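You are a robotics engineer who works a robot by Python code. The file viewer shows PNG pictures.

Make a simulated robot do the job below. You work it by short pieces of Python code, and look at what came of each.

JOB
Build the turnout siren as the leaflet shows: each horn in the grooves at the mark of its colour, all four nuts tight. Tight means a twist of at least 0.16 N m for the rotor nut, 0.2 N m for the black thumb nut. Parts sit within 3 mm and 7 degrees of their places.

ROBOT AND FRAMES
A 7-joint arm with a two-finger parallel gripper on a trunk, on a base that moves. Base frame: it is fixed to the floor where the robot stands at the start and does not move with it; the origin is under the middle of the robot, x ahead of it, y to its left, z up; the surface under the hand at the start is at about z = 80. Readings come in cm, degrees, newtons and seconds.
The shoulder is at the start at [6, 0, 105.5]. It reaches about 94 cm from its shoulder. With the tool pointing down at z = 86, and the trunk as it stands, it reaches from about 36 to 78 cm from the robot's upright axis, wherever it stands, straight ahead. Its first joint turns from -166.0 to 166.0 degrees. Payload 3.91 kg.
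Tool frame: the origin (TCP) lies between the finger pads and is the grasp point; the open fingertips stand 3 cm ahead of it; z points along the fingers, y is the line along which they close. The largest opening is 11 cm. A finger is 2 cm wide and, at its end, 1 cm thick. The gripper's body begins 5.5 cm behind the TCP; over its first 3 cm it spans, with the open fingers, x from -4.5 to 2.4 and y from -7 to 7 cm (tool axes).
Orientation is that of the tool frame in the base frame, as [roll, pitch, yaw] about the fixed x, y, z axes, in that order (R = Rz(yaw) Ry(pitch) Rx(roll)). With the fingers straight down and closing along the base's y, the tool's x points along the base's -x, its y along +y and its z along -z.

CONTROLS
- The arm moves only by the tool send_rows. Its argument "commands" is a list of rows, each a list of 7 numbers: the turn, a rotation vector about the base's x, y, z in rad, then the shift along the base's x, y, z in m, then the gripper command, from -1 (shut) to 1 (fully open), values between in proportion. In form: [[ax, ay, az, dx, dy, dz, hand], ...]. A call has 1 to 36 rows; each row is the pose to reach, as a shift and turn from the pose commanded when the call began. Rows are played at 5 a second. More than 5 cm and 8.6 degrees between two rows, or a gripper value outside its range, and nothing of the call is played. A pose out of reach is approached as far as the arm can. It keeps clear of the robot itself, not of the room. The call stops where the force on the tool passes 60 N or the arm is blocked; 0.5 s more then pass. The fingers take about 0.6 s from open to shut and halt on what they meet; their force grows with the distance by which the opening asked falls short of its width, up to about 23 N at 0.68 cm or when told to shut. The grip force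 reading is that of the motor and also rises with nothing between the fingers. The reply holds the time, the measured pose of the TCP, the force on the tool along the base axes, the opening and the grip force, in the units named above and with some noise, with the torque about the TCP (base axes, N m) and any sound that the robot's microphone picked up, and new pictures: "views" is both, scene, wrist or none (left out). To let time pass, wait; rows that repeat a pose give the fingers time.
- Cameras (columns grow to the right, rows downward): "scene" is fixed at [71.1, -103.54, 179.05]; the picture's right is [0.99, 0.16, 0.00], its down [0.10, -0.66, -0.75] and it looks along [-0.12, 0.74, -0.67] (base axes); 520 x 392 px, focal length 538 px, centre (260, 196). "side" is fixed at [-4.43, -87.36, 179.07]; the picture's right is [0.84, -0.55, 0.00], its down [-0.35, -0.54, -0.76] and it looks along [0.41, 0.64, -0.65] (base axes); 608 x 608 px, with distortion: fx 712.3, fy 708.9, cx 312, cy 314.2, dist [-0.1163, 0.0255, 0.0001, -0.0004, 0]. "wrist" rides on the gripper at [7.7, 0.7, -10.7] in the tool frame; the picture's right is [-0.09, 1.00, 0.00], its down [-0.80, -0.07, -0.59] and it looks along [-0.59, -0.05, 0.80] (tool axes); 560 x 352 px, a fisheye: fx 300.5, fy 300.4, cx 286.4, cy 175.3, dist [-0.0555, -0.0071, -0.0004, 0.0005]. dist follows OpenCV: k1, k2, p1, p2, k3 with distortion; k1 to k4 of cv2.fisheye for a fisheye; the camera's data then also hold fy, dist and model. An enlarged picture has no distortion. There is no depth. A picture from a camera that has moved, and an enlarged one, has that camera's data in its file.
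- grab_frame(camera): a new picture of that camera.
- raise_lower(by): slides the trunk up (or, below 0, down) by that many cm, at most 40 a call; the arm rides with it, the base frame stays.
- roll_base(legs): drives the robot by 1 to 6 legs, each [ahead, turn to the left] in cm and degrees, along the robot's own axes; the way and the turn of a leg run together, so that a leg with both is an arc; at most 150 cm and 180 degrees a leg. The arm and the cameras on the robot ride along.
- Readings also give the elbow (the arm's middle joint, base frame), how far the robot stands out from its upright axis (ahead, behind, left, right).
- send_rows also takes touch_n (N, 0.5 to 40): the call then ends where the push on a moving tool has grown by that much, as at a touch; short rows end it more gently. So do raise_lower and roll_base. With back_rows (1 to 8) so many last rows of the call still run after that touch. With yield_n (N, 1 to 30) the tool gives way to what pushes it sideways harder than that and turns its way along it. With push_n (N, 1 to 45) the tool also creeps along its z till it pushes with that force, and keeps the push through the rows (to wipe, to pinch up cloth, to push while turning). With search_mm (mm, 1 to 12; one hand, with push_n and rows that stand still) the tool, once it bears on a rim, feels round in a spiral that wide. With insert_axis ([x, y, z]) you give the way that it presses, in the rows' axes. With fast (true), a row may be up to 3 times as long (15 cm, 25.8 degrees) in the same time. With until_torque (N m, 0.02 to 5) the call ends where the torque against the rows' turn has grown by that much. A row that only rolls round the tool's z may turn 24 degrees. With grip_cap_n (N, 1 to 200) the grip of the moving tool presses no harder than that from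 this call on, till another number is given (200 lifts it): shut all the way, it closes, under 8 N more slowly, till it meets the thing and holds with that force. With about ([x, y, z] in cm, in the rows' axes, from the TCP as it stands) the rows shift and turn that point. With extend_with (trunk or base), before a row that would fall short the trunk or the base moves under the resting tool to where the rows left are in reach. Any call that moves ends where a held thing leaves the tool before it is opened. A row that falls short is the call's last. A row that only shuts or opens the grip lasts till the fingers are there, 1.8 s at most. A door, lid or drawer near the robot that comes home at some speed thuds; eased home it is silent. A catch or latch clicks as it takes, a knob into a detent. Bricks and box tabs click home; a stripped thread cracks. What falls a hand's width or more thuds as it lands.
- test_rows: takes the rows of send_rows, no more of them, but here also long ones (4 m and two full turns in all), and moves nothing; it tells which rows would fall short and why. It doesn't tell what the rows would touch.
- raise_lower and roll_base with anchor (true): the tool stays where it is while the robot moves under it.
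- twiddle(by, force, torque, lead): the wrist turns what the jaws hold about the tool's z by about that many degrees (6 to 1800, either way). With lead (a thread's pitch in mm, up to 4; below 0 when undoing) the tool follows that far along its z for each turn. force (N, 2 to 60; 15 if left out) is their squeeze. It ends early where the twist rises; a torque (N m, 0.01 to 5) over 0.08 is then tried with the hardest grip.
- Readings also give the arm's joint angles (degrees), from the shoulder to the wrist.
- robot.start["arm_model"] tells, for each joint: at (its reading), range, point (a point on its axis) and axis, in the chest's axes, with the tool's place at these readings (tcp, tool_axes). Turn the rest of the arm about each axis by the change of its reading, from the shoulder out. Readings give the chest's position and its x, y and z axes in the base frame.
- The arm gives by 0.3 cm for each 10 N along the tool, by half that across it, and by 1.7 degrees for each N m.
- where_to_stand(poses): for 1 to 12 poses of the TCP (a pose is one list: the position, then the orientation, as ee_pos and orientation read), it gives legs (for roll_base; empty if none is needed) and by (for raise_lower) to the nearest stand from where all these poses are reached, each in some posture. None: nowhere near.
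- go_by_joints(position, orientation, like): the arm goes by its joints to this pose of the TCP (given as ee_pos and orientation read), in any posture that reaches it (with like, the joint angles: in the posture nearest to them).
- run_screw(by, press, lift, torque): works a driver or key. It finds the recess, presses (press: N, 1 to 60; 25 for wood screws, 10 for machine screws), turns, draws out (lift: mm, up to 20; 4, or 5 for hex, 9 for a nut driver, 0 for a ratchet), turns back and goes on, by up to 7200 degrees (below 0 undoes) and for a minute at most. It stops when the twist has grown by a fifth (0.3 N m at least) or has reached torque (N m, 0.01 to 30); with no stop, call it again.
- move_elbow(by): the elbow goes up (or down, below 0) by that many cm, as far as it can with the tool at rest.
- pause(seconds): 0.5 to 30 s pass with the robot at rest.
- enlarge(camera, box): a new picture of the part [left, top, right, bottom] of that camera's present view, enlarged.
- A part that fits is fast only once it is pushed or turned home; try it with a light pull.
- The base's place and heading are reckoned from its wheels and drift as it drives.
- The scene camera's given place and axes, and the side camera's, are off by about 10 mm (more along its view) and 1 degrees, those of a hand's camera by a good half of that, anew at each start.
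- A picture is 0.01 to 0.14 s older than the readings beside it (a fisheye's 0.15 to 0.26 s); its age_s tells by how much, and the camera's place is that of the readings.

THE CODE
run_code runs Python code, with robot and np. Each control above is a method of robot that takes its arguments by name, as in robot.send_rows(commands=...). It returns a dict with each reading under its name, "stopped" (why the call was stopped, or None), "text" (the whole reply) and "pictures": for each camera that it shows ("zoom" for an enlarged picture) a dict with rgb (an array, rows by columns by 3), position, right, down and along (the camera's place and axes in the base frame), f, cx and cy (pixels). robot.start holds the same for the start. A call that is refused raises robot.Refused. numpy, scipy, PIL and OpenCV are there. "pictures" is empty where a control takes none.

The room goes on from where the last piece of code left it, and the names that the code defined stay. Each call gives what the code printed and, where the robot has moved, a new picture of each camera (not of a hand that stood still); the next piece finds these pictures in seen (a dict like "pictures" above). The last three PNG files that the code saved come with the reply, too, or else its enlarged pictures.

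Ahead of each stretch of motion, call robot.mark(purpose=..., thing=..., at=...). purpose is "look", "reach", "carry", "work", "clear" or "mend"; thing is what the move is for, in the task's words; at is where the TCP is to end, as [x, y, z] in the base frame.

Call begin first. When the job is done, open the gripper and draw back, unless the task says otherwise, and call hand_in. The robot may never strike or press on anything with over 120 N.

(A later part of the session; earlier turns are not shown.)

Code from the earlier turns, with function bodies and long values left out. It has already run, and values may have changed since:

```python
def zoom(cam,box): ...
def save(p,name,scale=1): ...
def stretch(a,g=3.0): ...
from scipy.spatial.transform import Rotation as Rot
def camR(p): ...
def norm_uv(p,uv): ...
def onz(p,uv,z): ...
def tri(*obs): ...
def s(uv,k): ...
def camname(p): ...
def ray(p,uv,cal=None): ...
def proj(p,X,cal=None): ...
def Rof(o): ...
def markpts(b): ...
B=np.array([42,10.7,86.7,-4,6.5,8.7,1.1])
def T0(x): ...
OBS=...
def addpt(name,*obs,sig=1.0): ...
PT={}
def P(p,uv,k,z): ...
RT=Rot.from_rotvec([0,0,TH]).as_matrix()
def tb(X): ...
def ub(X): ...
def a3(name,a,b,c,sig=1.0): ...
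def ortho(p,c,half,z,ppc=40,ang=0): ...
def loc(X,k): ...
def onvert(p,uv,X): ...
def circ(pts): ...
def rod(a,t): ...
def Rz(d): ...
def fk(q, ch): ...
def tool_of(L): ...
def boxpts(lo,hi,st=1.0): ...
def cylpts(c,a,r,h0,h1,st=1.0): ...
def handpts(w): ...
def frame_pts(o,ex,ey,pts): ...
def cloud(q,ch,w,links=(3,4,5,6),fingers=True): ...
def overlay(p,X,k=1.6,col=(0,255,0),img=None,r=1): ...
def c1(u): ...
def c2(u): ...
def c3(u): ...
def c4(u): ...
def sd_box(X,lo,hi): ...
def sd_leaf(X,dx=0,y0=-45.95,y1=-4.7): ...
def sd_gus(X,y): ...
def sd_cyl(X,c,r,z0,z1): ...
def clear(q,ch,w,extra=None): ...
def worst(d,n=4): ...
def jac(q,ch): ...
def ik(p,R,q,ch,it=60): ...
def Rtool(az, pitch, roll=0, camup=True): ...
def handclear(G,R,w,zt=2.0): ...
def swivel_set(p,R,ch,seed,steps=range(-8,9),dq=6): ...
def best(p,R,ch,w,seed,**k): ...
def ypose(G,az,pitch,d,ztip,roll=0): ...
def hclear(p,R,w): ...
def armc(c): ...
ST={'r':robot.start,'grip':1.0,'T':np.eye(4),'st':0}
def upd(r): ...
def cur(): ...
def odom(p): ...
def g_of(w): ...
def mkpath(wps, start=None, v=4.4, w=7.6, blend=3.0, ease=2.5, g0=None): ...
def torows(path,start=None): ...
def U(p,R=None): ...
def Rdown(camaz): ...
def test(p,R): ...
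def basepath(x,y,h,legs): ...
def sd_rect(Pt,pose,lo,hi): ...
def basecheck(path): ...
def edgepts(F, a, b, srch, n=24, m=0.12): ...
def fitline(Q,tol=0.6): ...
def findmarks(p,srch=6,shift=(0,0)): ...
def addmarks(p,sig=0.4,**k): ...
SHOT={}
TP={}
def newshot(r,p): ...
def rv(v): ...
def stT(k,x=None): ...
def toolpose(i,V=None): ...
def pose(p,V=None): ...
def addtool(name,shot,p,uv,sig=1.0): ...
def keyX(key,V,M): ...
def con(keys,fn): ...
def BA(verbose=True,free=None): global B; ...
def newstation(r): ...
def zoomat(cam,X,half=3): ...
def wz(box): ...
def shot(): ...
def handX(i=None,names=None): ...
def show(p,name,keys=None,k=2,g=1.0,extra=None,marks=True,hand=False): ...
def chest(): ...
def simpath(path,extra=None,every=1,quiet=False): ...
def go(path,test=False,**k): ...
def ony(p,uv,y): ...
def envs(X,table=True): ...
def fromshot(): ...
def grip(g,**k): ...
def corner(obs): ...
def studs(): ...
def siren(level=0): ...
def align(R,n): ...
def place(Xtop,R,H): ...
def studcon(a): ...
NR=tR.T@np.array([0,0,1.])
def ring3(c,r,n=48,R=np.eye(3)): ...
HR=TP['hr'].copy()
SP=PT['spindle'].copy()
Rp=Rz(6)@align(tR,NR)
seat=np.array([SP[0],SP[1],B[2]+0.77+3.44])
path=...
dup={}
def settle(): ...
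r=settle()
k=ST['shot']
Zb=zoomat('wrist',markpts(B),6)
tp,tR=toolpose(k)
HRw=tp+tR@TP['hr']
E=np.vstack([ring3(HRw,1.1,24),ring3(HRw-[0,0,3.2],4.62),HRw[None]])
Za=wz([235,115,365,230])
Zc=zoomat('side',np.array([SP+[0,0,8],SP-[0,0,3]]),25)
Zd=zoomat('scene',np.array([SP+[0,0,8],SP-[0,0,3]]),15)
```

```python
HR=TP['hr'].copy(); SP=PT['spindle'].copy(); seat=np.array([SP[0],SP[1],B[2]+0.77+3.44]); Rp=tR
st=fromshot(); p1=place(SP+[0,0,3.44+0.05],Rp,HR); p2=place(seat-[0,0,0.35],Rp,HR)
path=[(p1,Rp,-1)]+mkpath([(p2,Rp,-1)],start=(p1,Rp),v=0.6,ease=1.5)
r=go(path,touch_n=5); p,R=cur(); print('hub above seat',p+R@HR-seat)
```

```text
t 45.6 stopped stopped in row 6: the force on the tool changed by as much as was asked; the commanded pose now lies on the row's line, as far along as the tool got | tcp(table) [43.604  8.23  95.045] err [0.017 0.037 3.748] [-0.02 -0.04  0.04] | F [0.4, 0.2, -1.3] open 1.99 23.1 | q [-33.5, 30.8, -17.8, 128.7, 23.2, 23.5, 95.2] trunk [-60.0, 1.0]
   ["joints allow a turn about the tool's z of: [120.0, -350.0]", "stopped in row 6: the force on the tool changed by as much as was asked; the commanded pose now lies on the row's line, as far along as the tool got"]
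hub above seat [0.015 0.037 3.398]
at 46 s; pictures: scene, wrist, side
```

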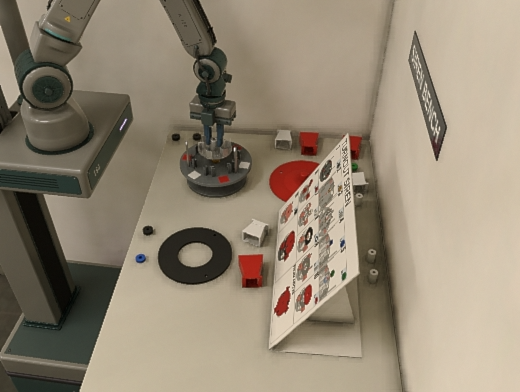

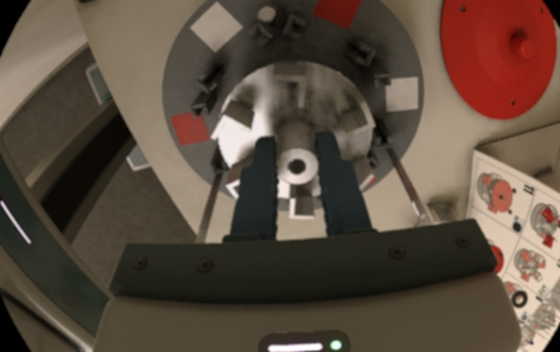

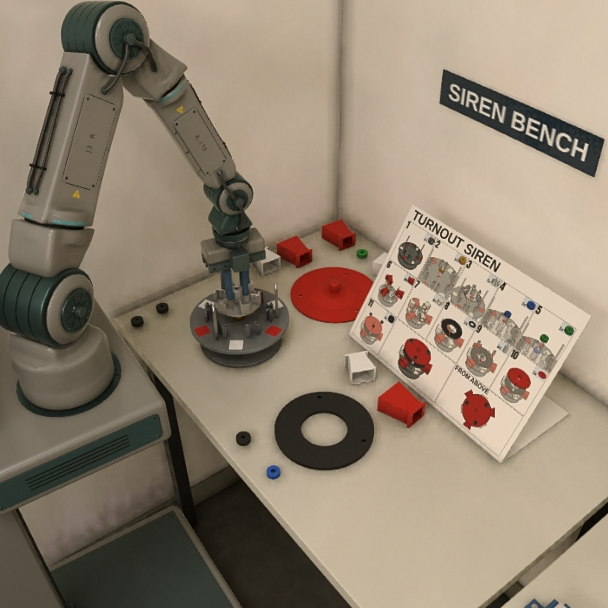

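```python
def still(n=2,**k):
    r=upd(robot.send_rows(commands=[[0,0,0,0,0,0,ST['grip']]]*n,**k))
    known=('ee_pos','orientation','wrist_torque','joint angles','elbow','trunk','robot x','stands out','chest','joints allow')
    print([l for l in r['text'].split('\n') if not l.startswith(known)]); return r
r=still(2,push_n=8,search_mm=2); p,R=cur(); print('hub above seat',p+R@HR-seat)
```

```text
['time: 62.0', 'wrist_force: [1.3, 2.8, -1.0]', 'mean force: [2.38, -1.44, 5.19]', 'opening: 1.99', 'finger_force: 22.9', 'the tool went since the first touch: [0.04, -0.08, 0.05]', 'stopped in row 2: it sank and bears again, or is held from two sides; the commanded pose is now the measured one']
hub above seat [ 0.077 -0.004  0.068]
at 62 s; pictures: scene, wrist, side
```

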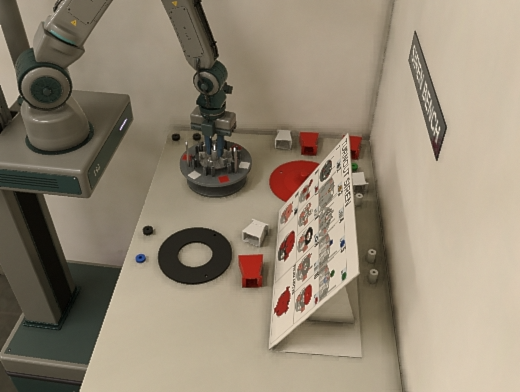

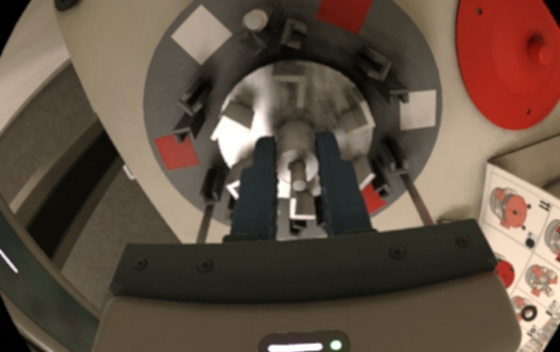

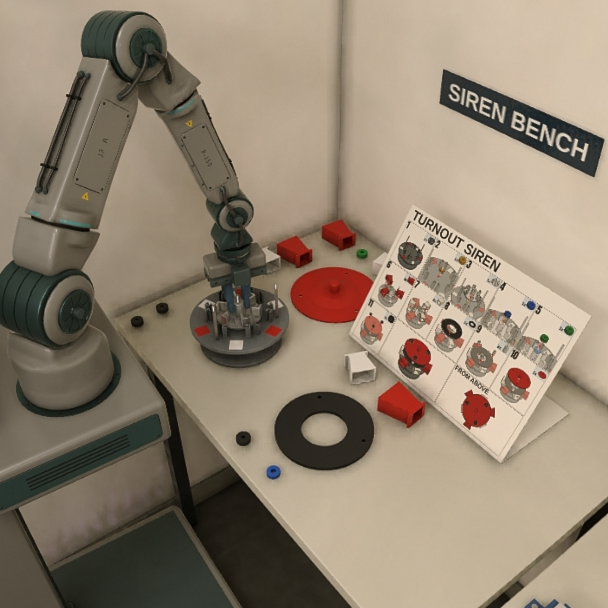

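```python
tp,tR=cur()
robot.mark(purpose='clear',thing='rotor',at=list(tp+[0,0,8]))
grip(g_of(3.0))
Rb=Rdown(82); pb=np.array([PT['blue'][0],PT['blue'][1],83.12])
robot.mark(purpose='reach',thing='blue washer',at=list(pb))
path=mkpath([(tp+[0,0,8],tR,None),(np.array([41.5,-3,99.5]),Rb,None),(pb+[0.5,1.5,9],Rb,None),(pb+[0,0,2.2],Rb,None)],blend=3.5,v=4,ease=3.5)
simpath(path,siren(),quiet=True)
r=go(path,test=True); shot()
Za=wz([215,90,385,220]); show(Za,'a.png',['blue'],1.6,1.1)
Zc=zoomat('side',np.array([SP+[0,0,1],SP-[0,0,6]]),30); show(Zc,'c.png',['spindle'],1.5,1.2)
```

```text
t 62.6 None open 3.01 0.0 F [-0.1, 0.7, -0.5] [43.599  8.161 91.695] []
least clearance 0 [('fing-posts', 2.76), ('fing-plate', 3.04)] max ik err 0.0 rows 17 end q [ 41.  43.   0. 137.  29.  -0.  29.]
t 66.3 stopped None | tcp(table) [ 29.163 -23.661  85.35 ] err [-0.111 -0.036  0.03 ] [-0.01 -0.1   0.16] | F [-0.2, 0.4, -0.1] open 3.01 0.0 | q [41.1, 42.6, 0.5, 137.8, 28.4, -0.5, 29.2] trunk [-60.0, 1.0]
   ["joints allow a turn about the tool's z of: [270.0, -360.0]"]
at 66 s; pictures: scene, wrist, side, a.png, c.png
```

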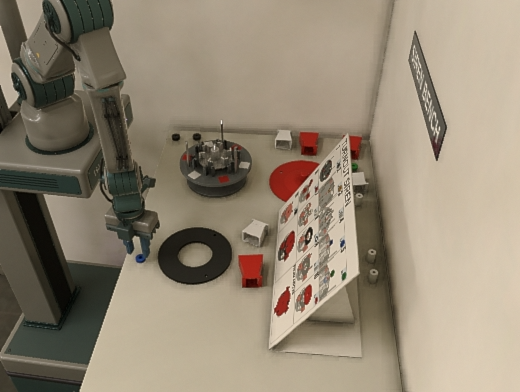

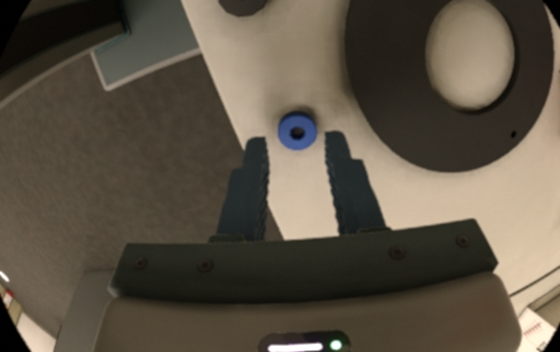

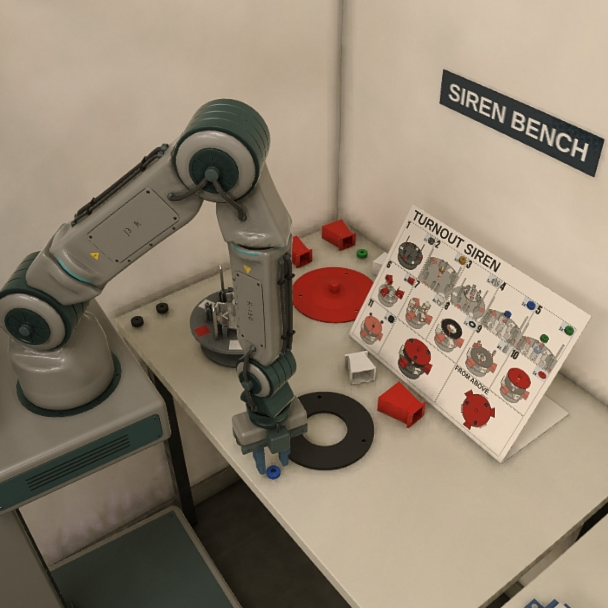

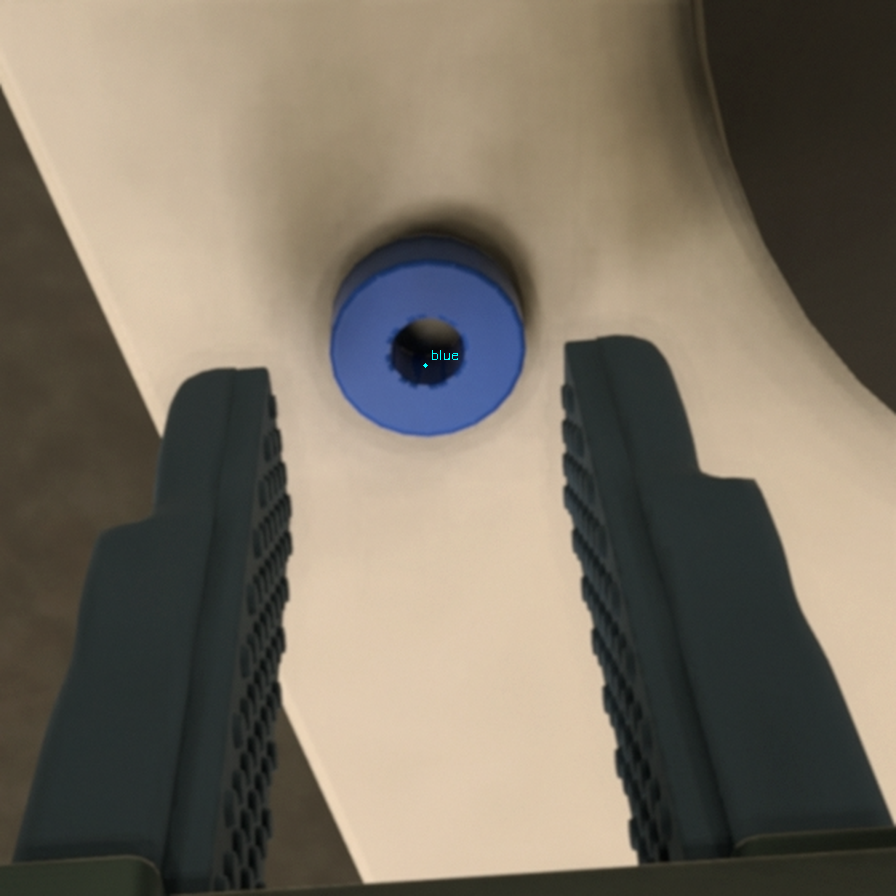

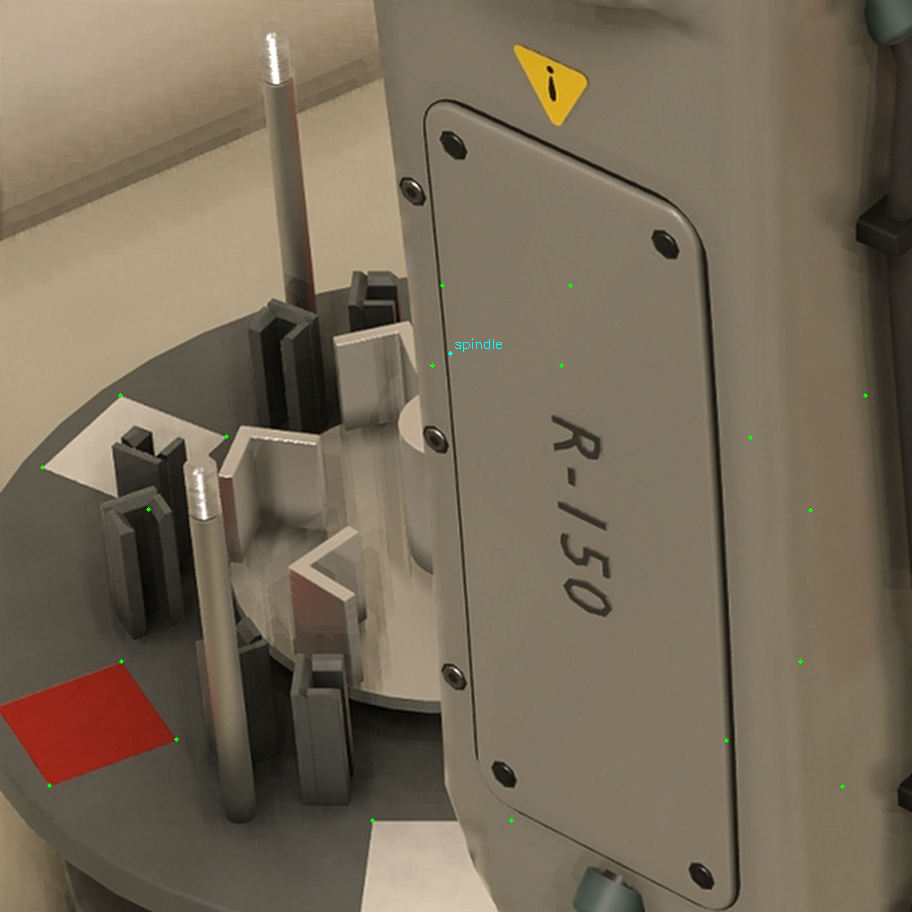

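```python
path=mkpath([(pb+0.05*Rb[:,0],Rb,None)],start=fromshot(),v=1.2,ease=1.5)
r=go(path); grip(-1); shot()
Za=wz([235,105,365,220]); show(Za,'a.png',['blue'],2,1.3)
Zd=zoomat('scene',np.array([SP+[0,0,1],SP-[0,0,6]]),30); show(Zd,'c.png',['spindle'],2,1.2)
```

```text
t 67.4 stopped None | tcp(table) [ 29.125 -23.778  83.04 ] err [-0.16  -0.202 -0.08 ] [ 0.01 -0.   -0.34] | F [-0.6, 0.0, 0.6] open 3.01 0.2 | q [43.2, 46.9, 2.5, 136.4, 28.2, -3.7, 29.3] trunk [-60.0, 1.0]
   ["joints allow a turn about the tool's z of: [200.0, -320.0]"]
t 68.0 None open 2.26 22.9 F [-0.2, 0.9, 0.1] [ 29.124 -23.798  83.04 ] []
at 68 s; pictures: scene, wrist, side, a.png, c.png
```

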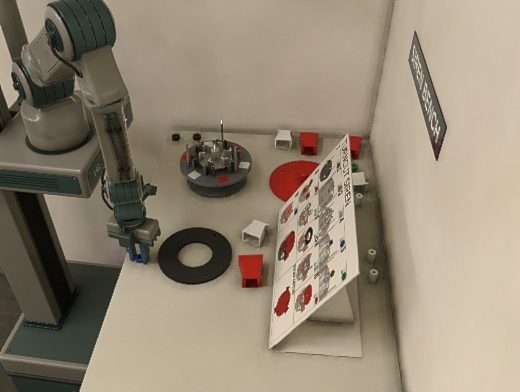

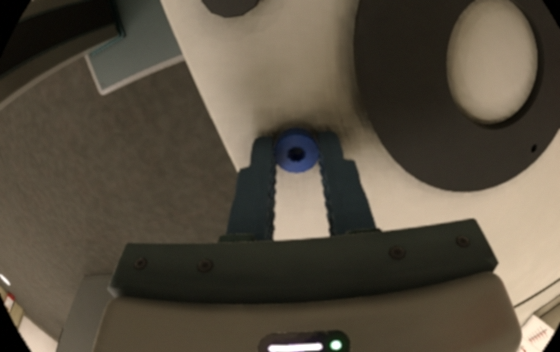

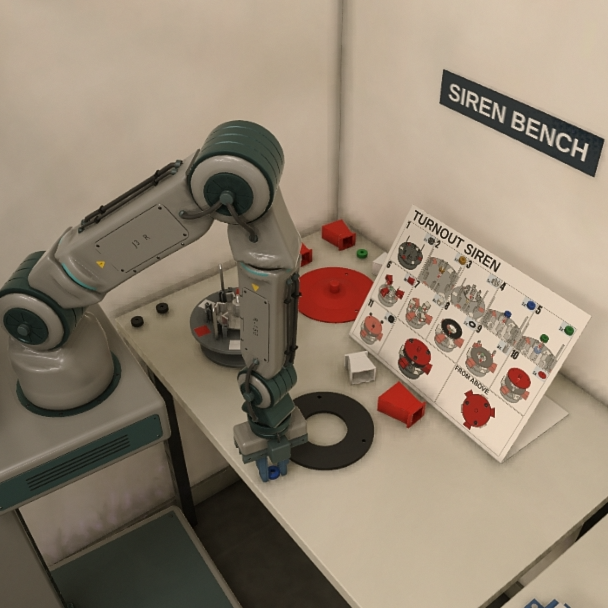

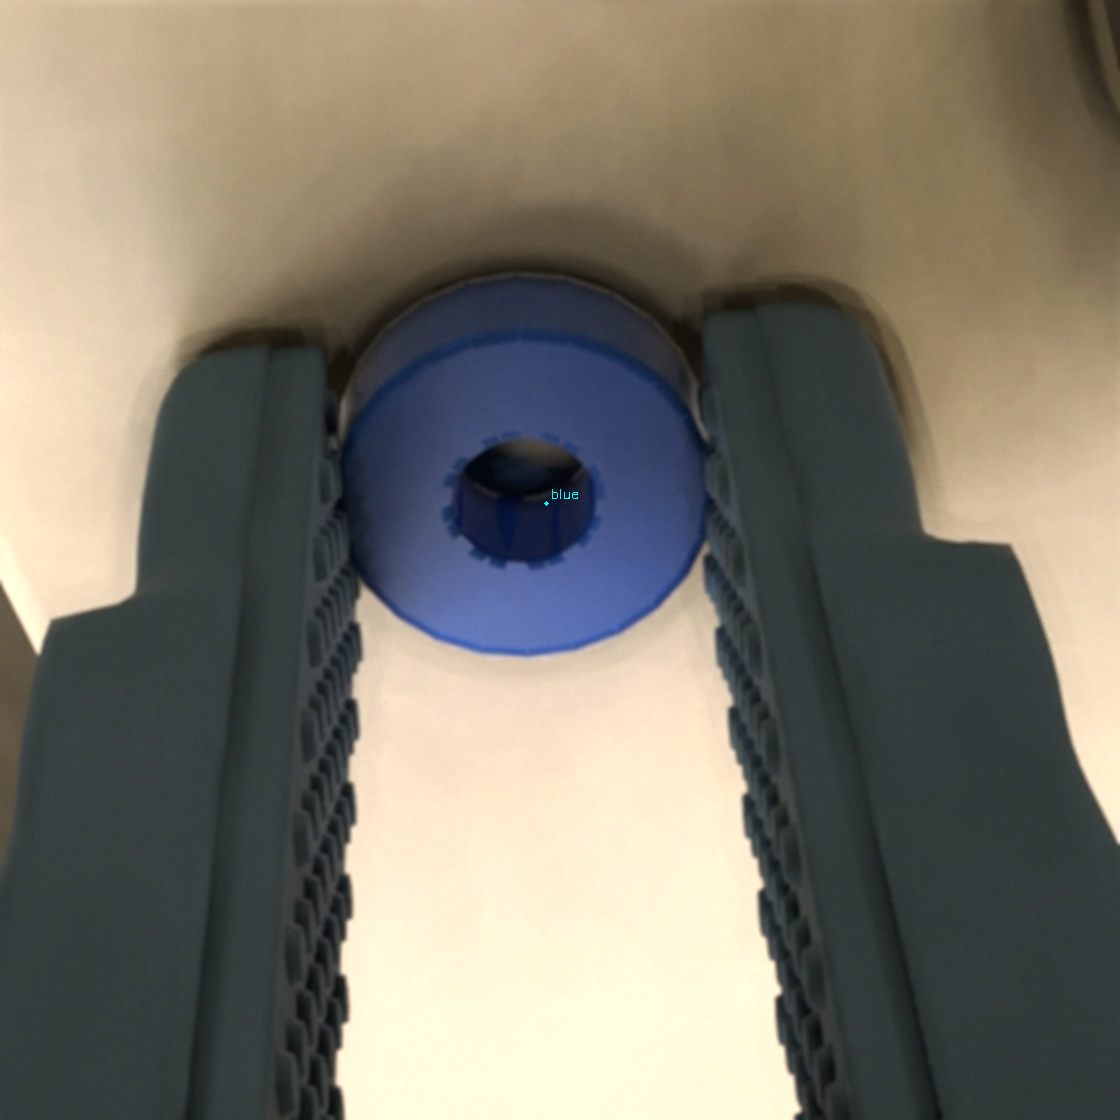

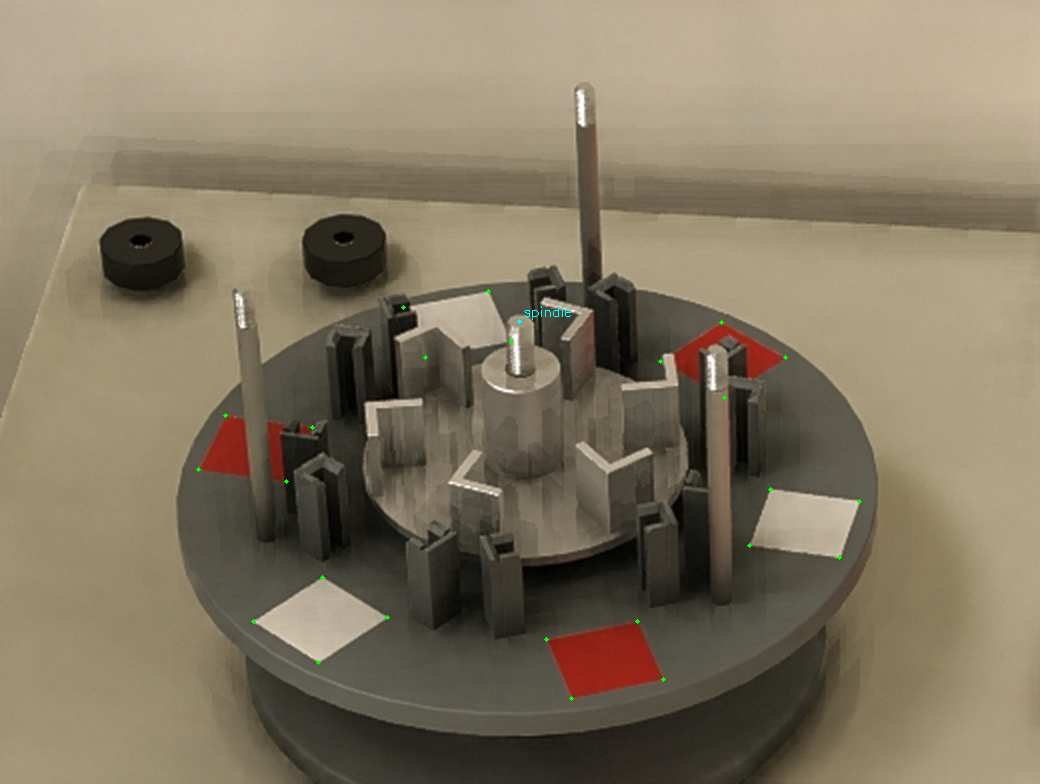

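```python
def cmd(): return ST.get('cmd') or cur()
def fromshot(): ST['cmd']=toolpose(ST['shot']); return ST['cmd']
_mk=mkpath
def mkpath(wps,start=None,**k): return _mk(wps,start=start or cmd(),**k)
def go(path,test=False,**k):
    rows=torows(path,cmd())
    if test:
        t=robot.test_rows(commands=rows)['text']
        if t!='every row is in reach': print('TEST:',t); return None
    r=upd(robot.send_rows(commands=rows,**k)); ST['grip']=path[-1][2]; p,R=cur()
    ST['cmd']=(path[-1][0],path[-1][1]) if r['stopped'] is None and 'push_n' not in k else None
    print('t',r['time'],'| tcp(table)',tb(p),'err',p-path[-1][0],np.degrees(Rot.from_matrix(R@path[-1][1].T).as_rotvec()).round(2),'| F',r['wrist_force'],'open',r['opening'],r['finger_force'],'| q',r['joint angles'],r['trunk travel left (down, up)'][1])
    known=('time','ee_pos','orientation','wrist_force','wrist_torque','opening','finger_force','joint angles','elbow','trunk','robot x','stands out','chest','joints allow')
    ex=[l for l in r['text'].split('\n') if not l.startswith(known)]
    if ex: print('  ',ex)
    return r
_still=still
def still(n=2,**k):
    r=_still(n,**k)
    if 'push_n' in k: ST['cmd']=None
    return r
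tp,tR=fromshot(); HB_=tR.T@(P(Za,(526,500),2,PT['blue'][2])-tp); NB=tR.T@np.array([0,0,1.]); print(HB_,NB,PT['blue'][2]-PT['R1mb1'][2]); Zheld=Za
hubtop=onvert(Zd,s((520,368),2),SP)[2]; print('hub top above plate',hubtop-B[2])
Rp=align(Rdown(82),NB); seat=np.array([SP[0],SP[1],hubtop+0.86])
robot.mark(purpose='carry',thing='blue washer',at=list(place(seat,Rp,HB_)))
hov=place(SP+[0,0,0.86+0.5],Rp,HB_)
path=mkpath([(tp+[0,0,8],tR,None),(np.array([41.5,-3,hov[2]+2.5]),Rp,None),(hov+[0,0,2.2],Rp,None),(hov,Rp,None)],blend=3,v=4,ease=3)
simpath(path,siren(1),quiet=True)
```

```text
[0.17  0.012 2.202] [ 0.001  0.    -1.   ] 0.8497491408913476
hub top above plate 4.1705410605174364
least clearance 14 [('fing-spindle', -0.25), ('fing-posts', 5.32)] max ik err 0.0 rows 15 end q [-38.  31. -23. 129.  28.  25.  90.]
at 68 s; pictures: none, as the robot has not moved
```

```python
r=go(path,test=True); settle(); k=ST['shot']
Zb=zoomat('wrist',markpts(B),6); addmarks(Zb,srch=8)
Za=wz([235,105,365,220]); TP['hb']=HB_.copy()
BA(False); tp,tR=toolpose(k); W_=tp+tR@HB_; print(SHOT[k]['d'],'blue-spindle',W_-PT['spindle'])
E=np.vstack([ring3(W_,1.22,24),W_[None]])
show(Za,'a.png',['spindle'],1.6,1.3,extra=E)
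Zc=zoomat('side',np.array([SP+[0,0,3],SP-[0,0,3]]),20); show(Zc,'b.png',['spindle'],1.4,1.2,extra=E)
Zd=zoomat('scene',np.array([SP+[0,0,3],SP-[0,0,3]]),12); show(Zd,'c.png',['spindle'],2,1.2,extra=E)
```

```text
t 71.5 | tcp(table) [43.7    8.033 95.595] err [ 0.161 -0.014  0.073] [-0.04 -0.07  0.06] | F [-0.6, 0.2, 0.2] open 2.27 23.1 | q [-37.4, 30.9, -22.8, 128.6, 27.9, 25.1, 90.4] 1.0
14 corners; mean [-1.289 -1.215] sd [0.839 0.694]
[-0.     0.    -0.001  0.032 -0.053 -0.07 ] blue-spindle [ 0.18  -0.022  1.244]
at 72 s; pictures: scene, wrist, side, a.png, b.png, c.png
```

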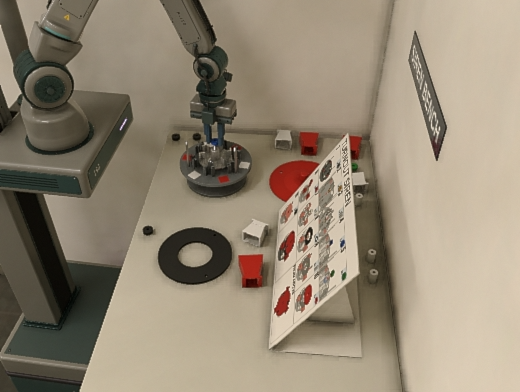

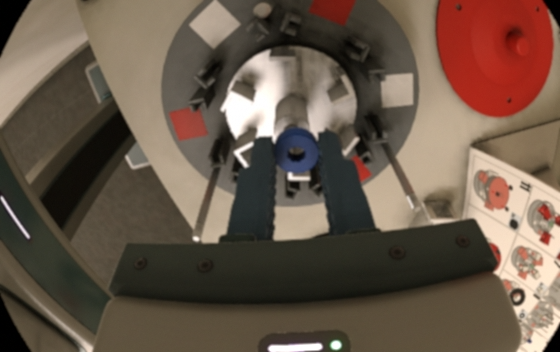

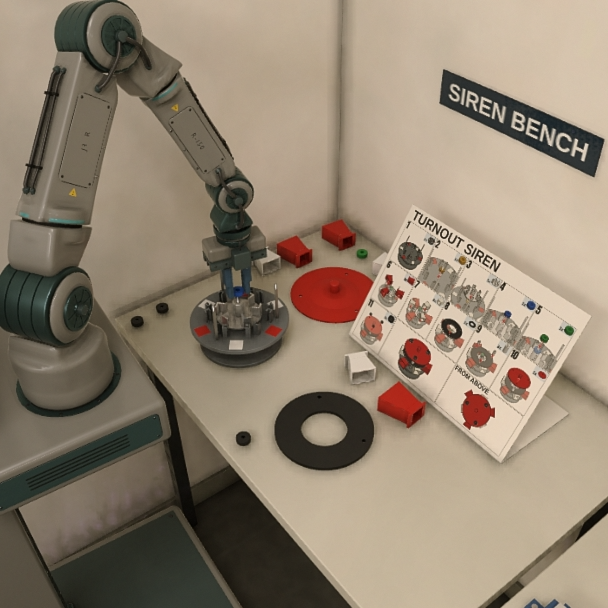

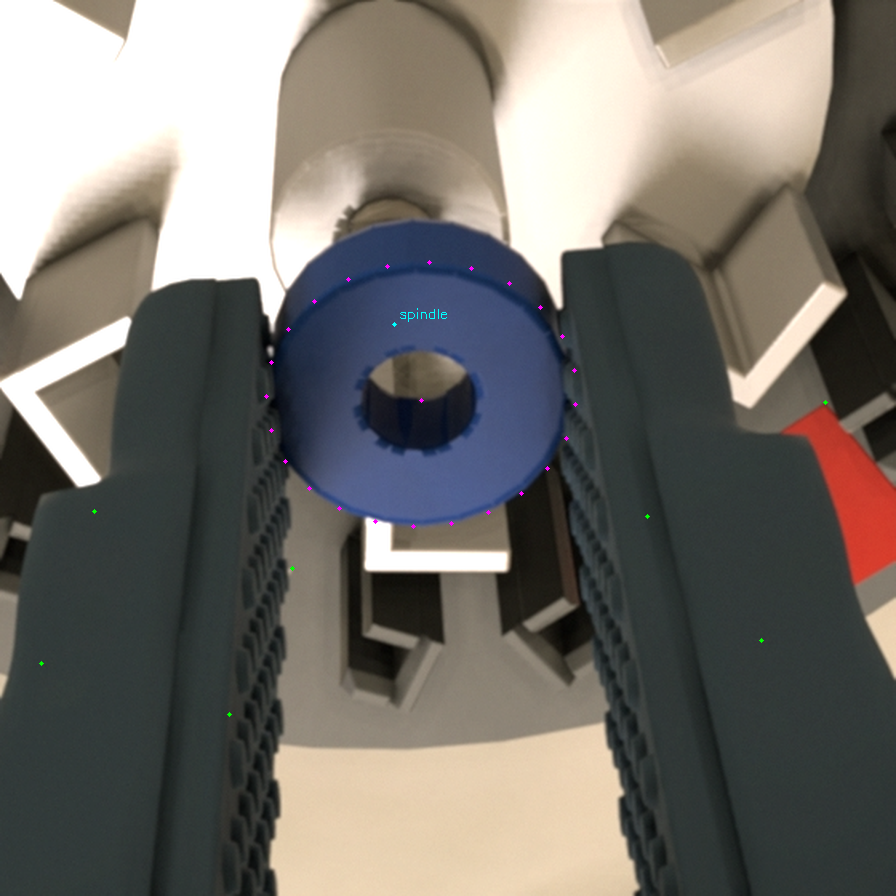

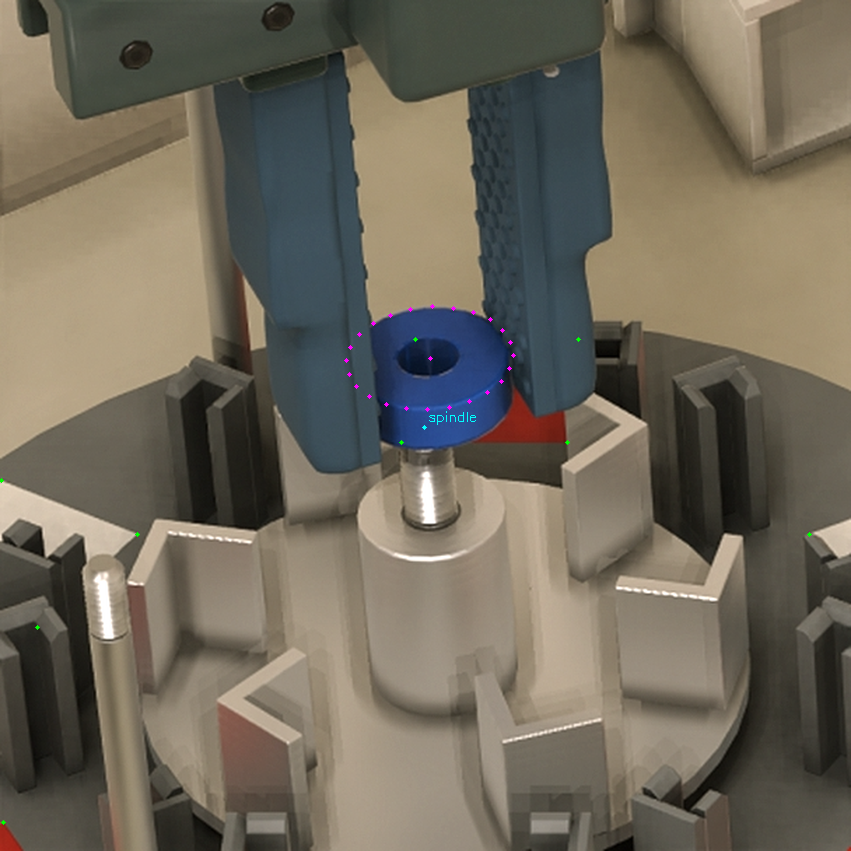

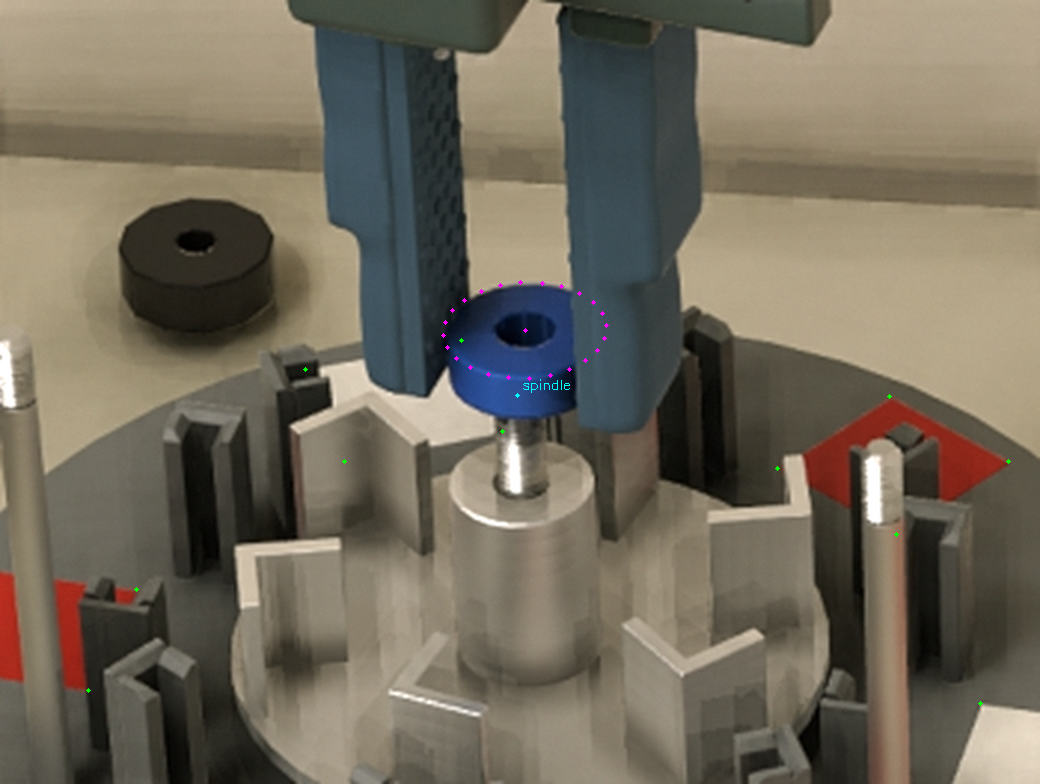

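```python
SP=PT['spindle'].copy(); seat=np.array([SP[0],SP[1],B[2]+4.17+0.86]); tp,tR=fromshot()
p1=place(SP+[0.01,0,0.86+0.25],tR,HB_); p2=place(seat+[0.01,0,-0.3],tR,HB_)
path=[(p1,tR,-1)]+mkpath([(p2,tR,-1)],start=(p1,tR),v=0.5,ease=1.5)
r=go(path,touch_n=5); p,R=cur(); print('above seat',p+R@HB_-seat)
```

```text
t 73.7 | tcp(table) [43.528  8.088 93.423] err [-0.027  0.024  0.32 ] [ 0.06 -0.1  -0.04] | F [1.0, -0.7, 3.5] open 2.21 23.3 | q [-35.2, 33.6, -19.9, 128.8, 30.3, 21.9, 88.4] 1.0
above seat [-0.013  0.027  0.021]
at 74 s; pictures: scene, wrist, side
```

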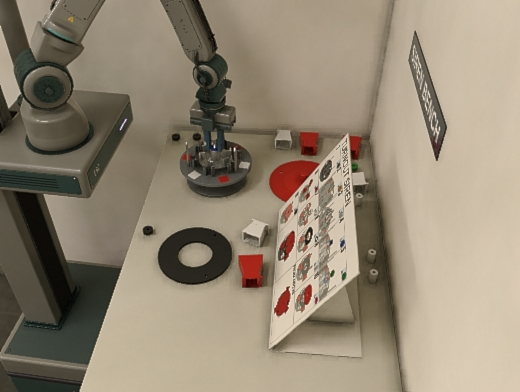

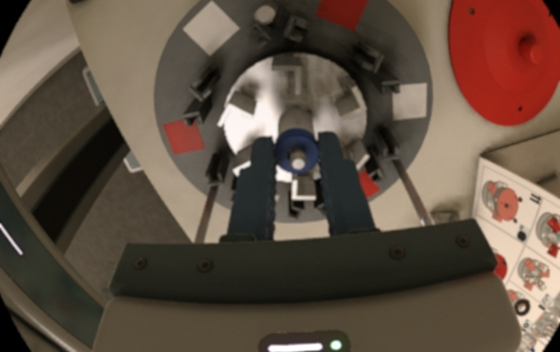

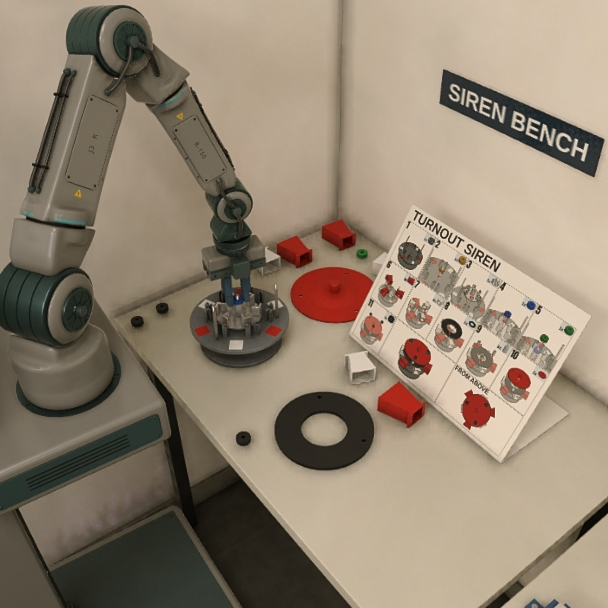

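```python
HL={'R':6.9,'W':4.93}
def hornframe(h):
    f=(PT[h+'ft1']+PT[h+'ft2'])/2; m=(PT[h+'mt1']+PT[h+'mt2'])/2; u=(m-f)[:2]; a1=np.arctan2(u[1],u[0])
    v=(PT[h+'ft2']-PT[h+'ft1']+PT[h+'mt2']-PT[h+'mt1'])[:2]; n=np.array([-v[1],v[0]]); n*=np.sign(n@u); a2=np.arctan2(n[1],n[0])
    return (f+m)/2,np.degrees(a1),np.degrees(a2),np.linalg.norm(u)
for h in('R1','R2','R3','W1','W2','W3'): c,a1,a2,L=hornframe(h); print(h,c,tb(c),round(a1,1),round(a2,1),round(L,2))
print('green',PT['green'],tb(PT['green']))
def slot(k,L): a=np.radians(B[3]+60*k); return B[:3]+(5.6+L/2)*np.array([np.cos(a),np.sin(a),0])
c0=chest(); print(c0)
for d in (8.5,9.5,10.5):
    a=np.radians(c0[3]); ch=(c0[0]+d*np.cos(a),c0[1]+d*np.sin(a),c0[2],c0[3]); print('roll',d)
    for nm,p,az in [('green',np.r_[PT['green'][:2],83.2],184),('spindle',np.r_[SP[:2],94.4],184),('R3',np.r_[hornframe('R3')[0][:2],86.0],178),('k5',slot(5,6.9)+[0,0,6],27),('k2',slot(2,4.93)+[0,0,6],207)]:
        q,e=ik(tb(p),RT.T@Rdown(az),[-20,40,0,100,0,40,180-az+20],ch,200); print('  ',nm,q.round(0),round(e,2),worst(clear(q,ch,7.7 if nm=='R3' else 3.6),2))
```

```text
R1 [ 58.197 -22.15   83.529] [ 56.326 -26.55   83.529] 101.4 101.1 6.96
R2 [67.5   29.803 83.576] [69.588 24.536 83.576] 94.7 95.8 7.01
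R3 [80.277 30.094 83.524] [82.349 23.846 83.524] 89.3 88.5 6.91
W1 [57.363 -9.76  83.53 ] [ 56.445 -14.133  83.53 ] -108.8 -108.6 5.0
W2 [59.818 30.676 83.53 ] [61.995 25.996 83.53 ] -88.2 -87.7 5.05
W3 [82.139 13.453 83.53 ] [82.929  7.112 83.53 ] 108.5 108.4 5.0
green [81.002 21.765 81.413] [82.433 15.487 81.413]
(np.float64(0.23545900030208647), np.float64(-0.7524139672356228), np.float64(115.42933703234512), np.float64(-3.8560252443733662))
roll 8.5
   green [-18.  79.  -0.  42.   0.  59.  15.] 0.0 [('body-wall', 1.67), ('fore-wall', 2.14)]
   spindle [-23.  25.  -0. 143.   0.  12.  19.] 0.0 [('fore-lwall', 18.37), ('body-lwall', 18.46)]
   R3 [-25.  85.  -0.  25.   0.  70.  27.] 0.0 [('body-wall', 1.6), ('fore-wall', 1.86)]
   k5 [ -6.  30.   0. 139.  -1.  10. 161.] 0.0 [('fing-leaf', 15.23), ('body-leaf', 16.94)]
   k2 [-39.  29.  -1. 142.   2.   9.   9.] 0.0 [('body-lwall', 10.55), ('fore-lwall', 11.25)]
roll 9.5
   green [-18.  77.  -0.  47.   0.  56.  15.] 0.0 [('body-wall', 1.68), ('fore-wall', 2.12)]
   spindle [-24.  24.  -0. 144.   0.  11.  20.] 0.0 [('fore-lwall', 18.38), ('body-lwall', 18.46)]
   R3 [-25.  81.  -0.  34.   0.  65.  27.] 0.0 [('body-wall', 1.6), ('fore-wall', 1.84)]
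   k5 [ -7.  30.   0. 141.  -1.   9. 162.] 0.0 [('fing-leaf', 15.23), ('body-leaf', 16.94)]
   k2 [-40.  29.  -1. 143.   3.   8.  10.] 0.0 [('body-lwall', 10.55), ('fore-lwall', 11.24)]
roll 10.5
   green [-19.  75.  -0.  52.   0.  53.  15.] 0.0 [('body-wall', 1.68), ('fore-wall', 2.1)]
   spindle [-25.  24.  -0. 146.   1.  10.  20.] 0.0 [('fore-lwall', 18.39), ('body-lwall', 18.46)]
   R3 [-25.  78.  -0.  41.   0.  62.  28.] 0.0 [('body-wall', 1.6), ('fore-wall', 1.84)]
   k5 [ -7.  29.   0. 143.  -1.   8. 162.] 0.0 [('fing-leaf', 15.23), ('body-leaf', 16.94)]
   k2 [-41.  29.  -1. 144.   3.   7.  11.] 0.0 [('body-lwall', 10.55), ('fore-lwall', 11.24)]
at 74 s; pictures: none, as the robot has not moved
```

```python
ST['cmd']=None; tp,tR=cur()
robot.mark(purpose='clear',thing='blue washer',at=list(tp+[0,0,6]))
grip(g_of(3.7))
Rg=Rdown(184); pg=np.r_[PT['green'][:2],83.15]
robot.mark(purpose='reach',thing='green rotor nut',at=list(pg))
hd=ub([np.cos(np.radians(c0[3])),np.sin(np.radians(c0[3])),0])
path=mkpath([(tp+[0,0,6.5],tR,None),(np.array([56,16.5,98.5]),Rdown(140),None),(pg-9*hd+[-1,0,8],Rg,None)],blend=4,v=4,ease=3)
simpath(path,siren(1),quiet=True)
r=go(path,test=True)
def roll(legs):
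    r=upd(robot.roll_base(legs=legs)); newstation(r); ST['cmd']=None; print('t',r['time'],r['stopped'],r['robot x, y, heading'],tb(cur()[0]),[l for l in r['text'].split('\n') if 'sound' in l or 'bump' in l]); return r
if r and r['stopped'] is None:
    roll([[9,0]]); shot()
    Za=wz([150,0,440,230]); show(Za,'a.png',[n for n in PT if n[:2] in('R2','R3','W3','lh','gr','sl','kn')],2,1.2,marks=False)
    Zc=zoomat('side',handX(),14); show(Zc,'b.png',[],1.4,1.2,hand=True,marks=False)
```

```text
t 74.7 None open 3.7 0.0 F [0.7, 0.2, -0.1] [43.53   8.118 93.413] []
least clearance 0 [('fing-spindle', 0.44), ('fing-posts', 3.17)] max ik err 0.0 rows 19 end q [-19.  67.  -1.  54.   1.  59.  14.]
t 79.0 | tcp(table) [72.364 16.225 90.815] err [-0.096  0.049 -0.335] [-0.01  0.3  -0.25] | F [-1.1, 0.1, -0.6] open 3.7 0.1 | q [-18.9, 67.8, -0.9, 53.5, 1.1, 59.0, 14.8] 1.0
t 80.3 None [9.49, -0.47, 0.1] [81.723 15.453 90.836] []
at 80 s; pictures: scene, wrist, side, a.png, b.png
```

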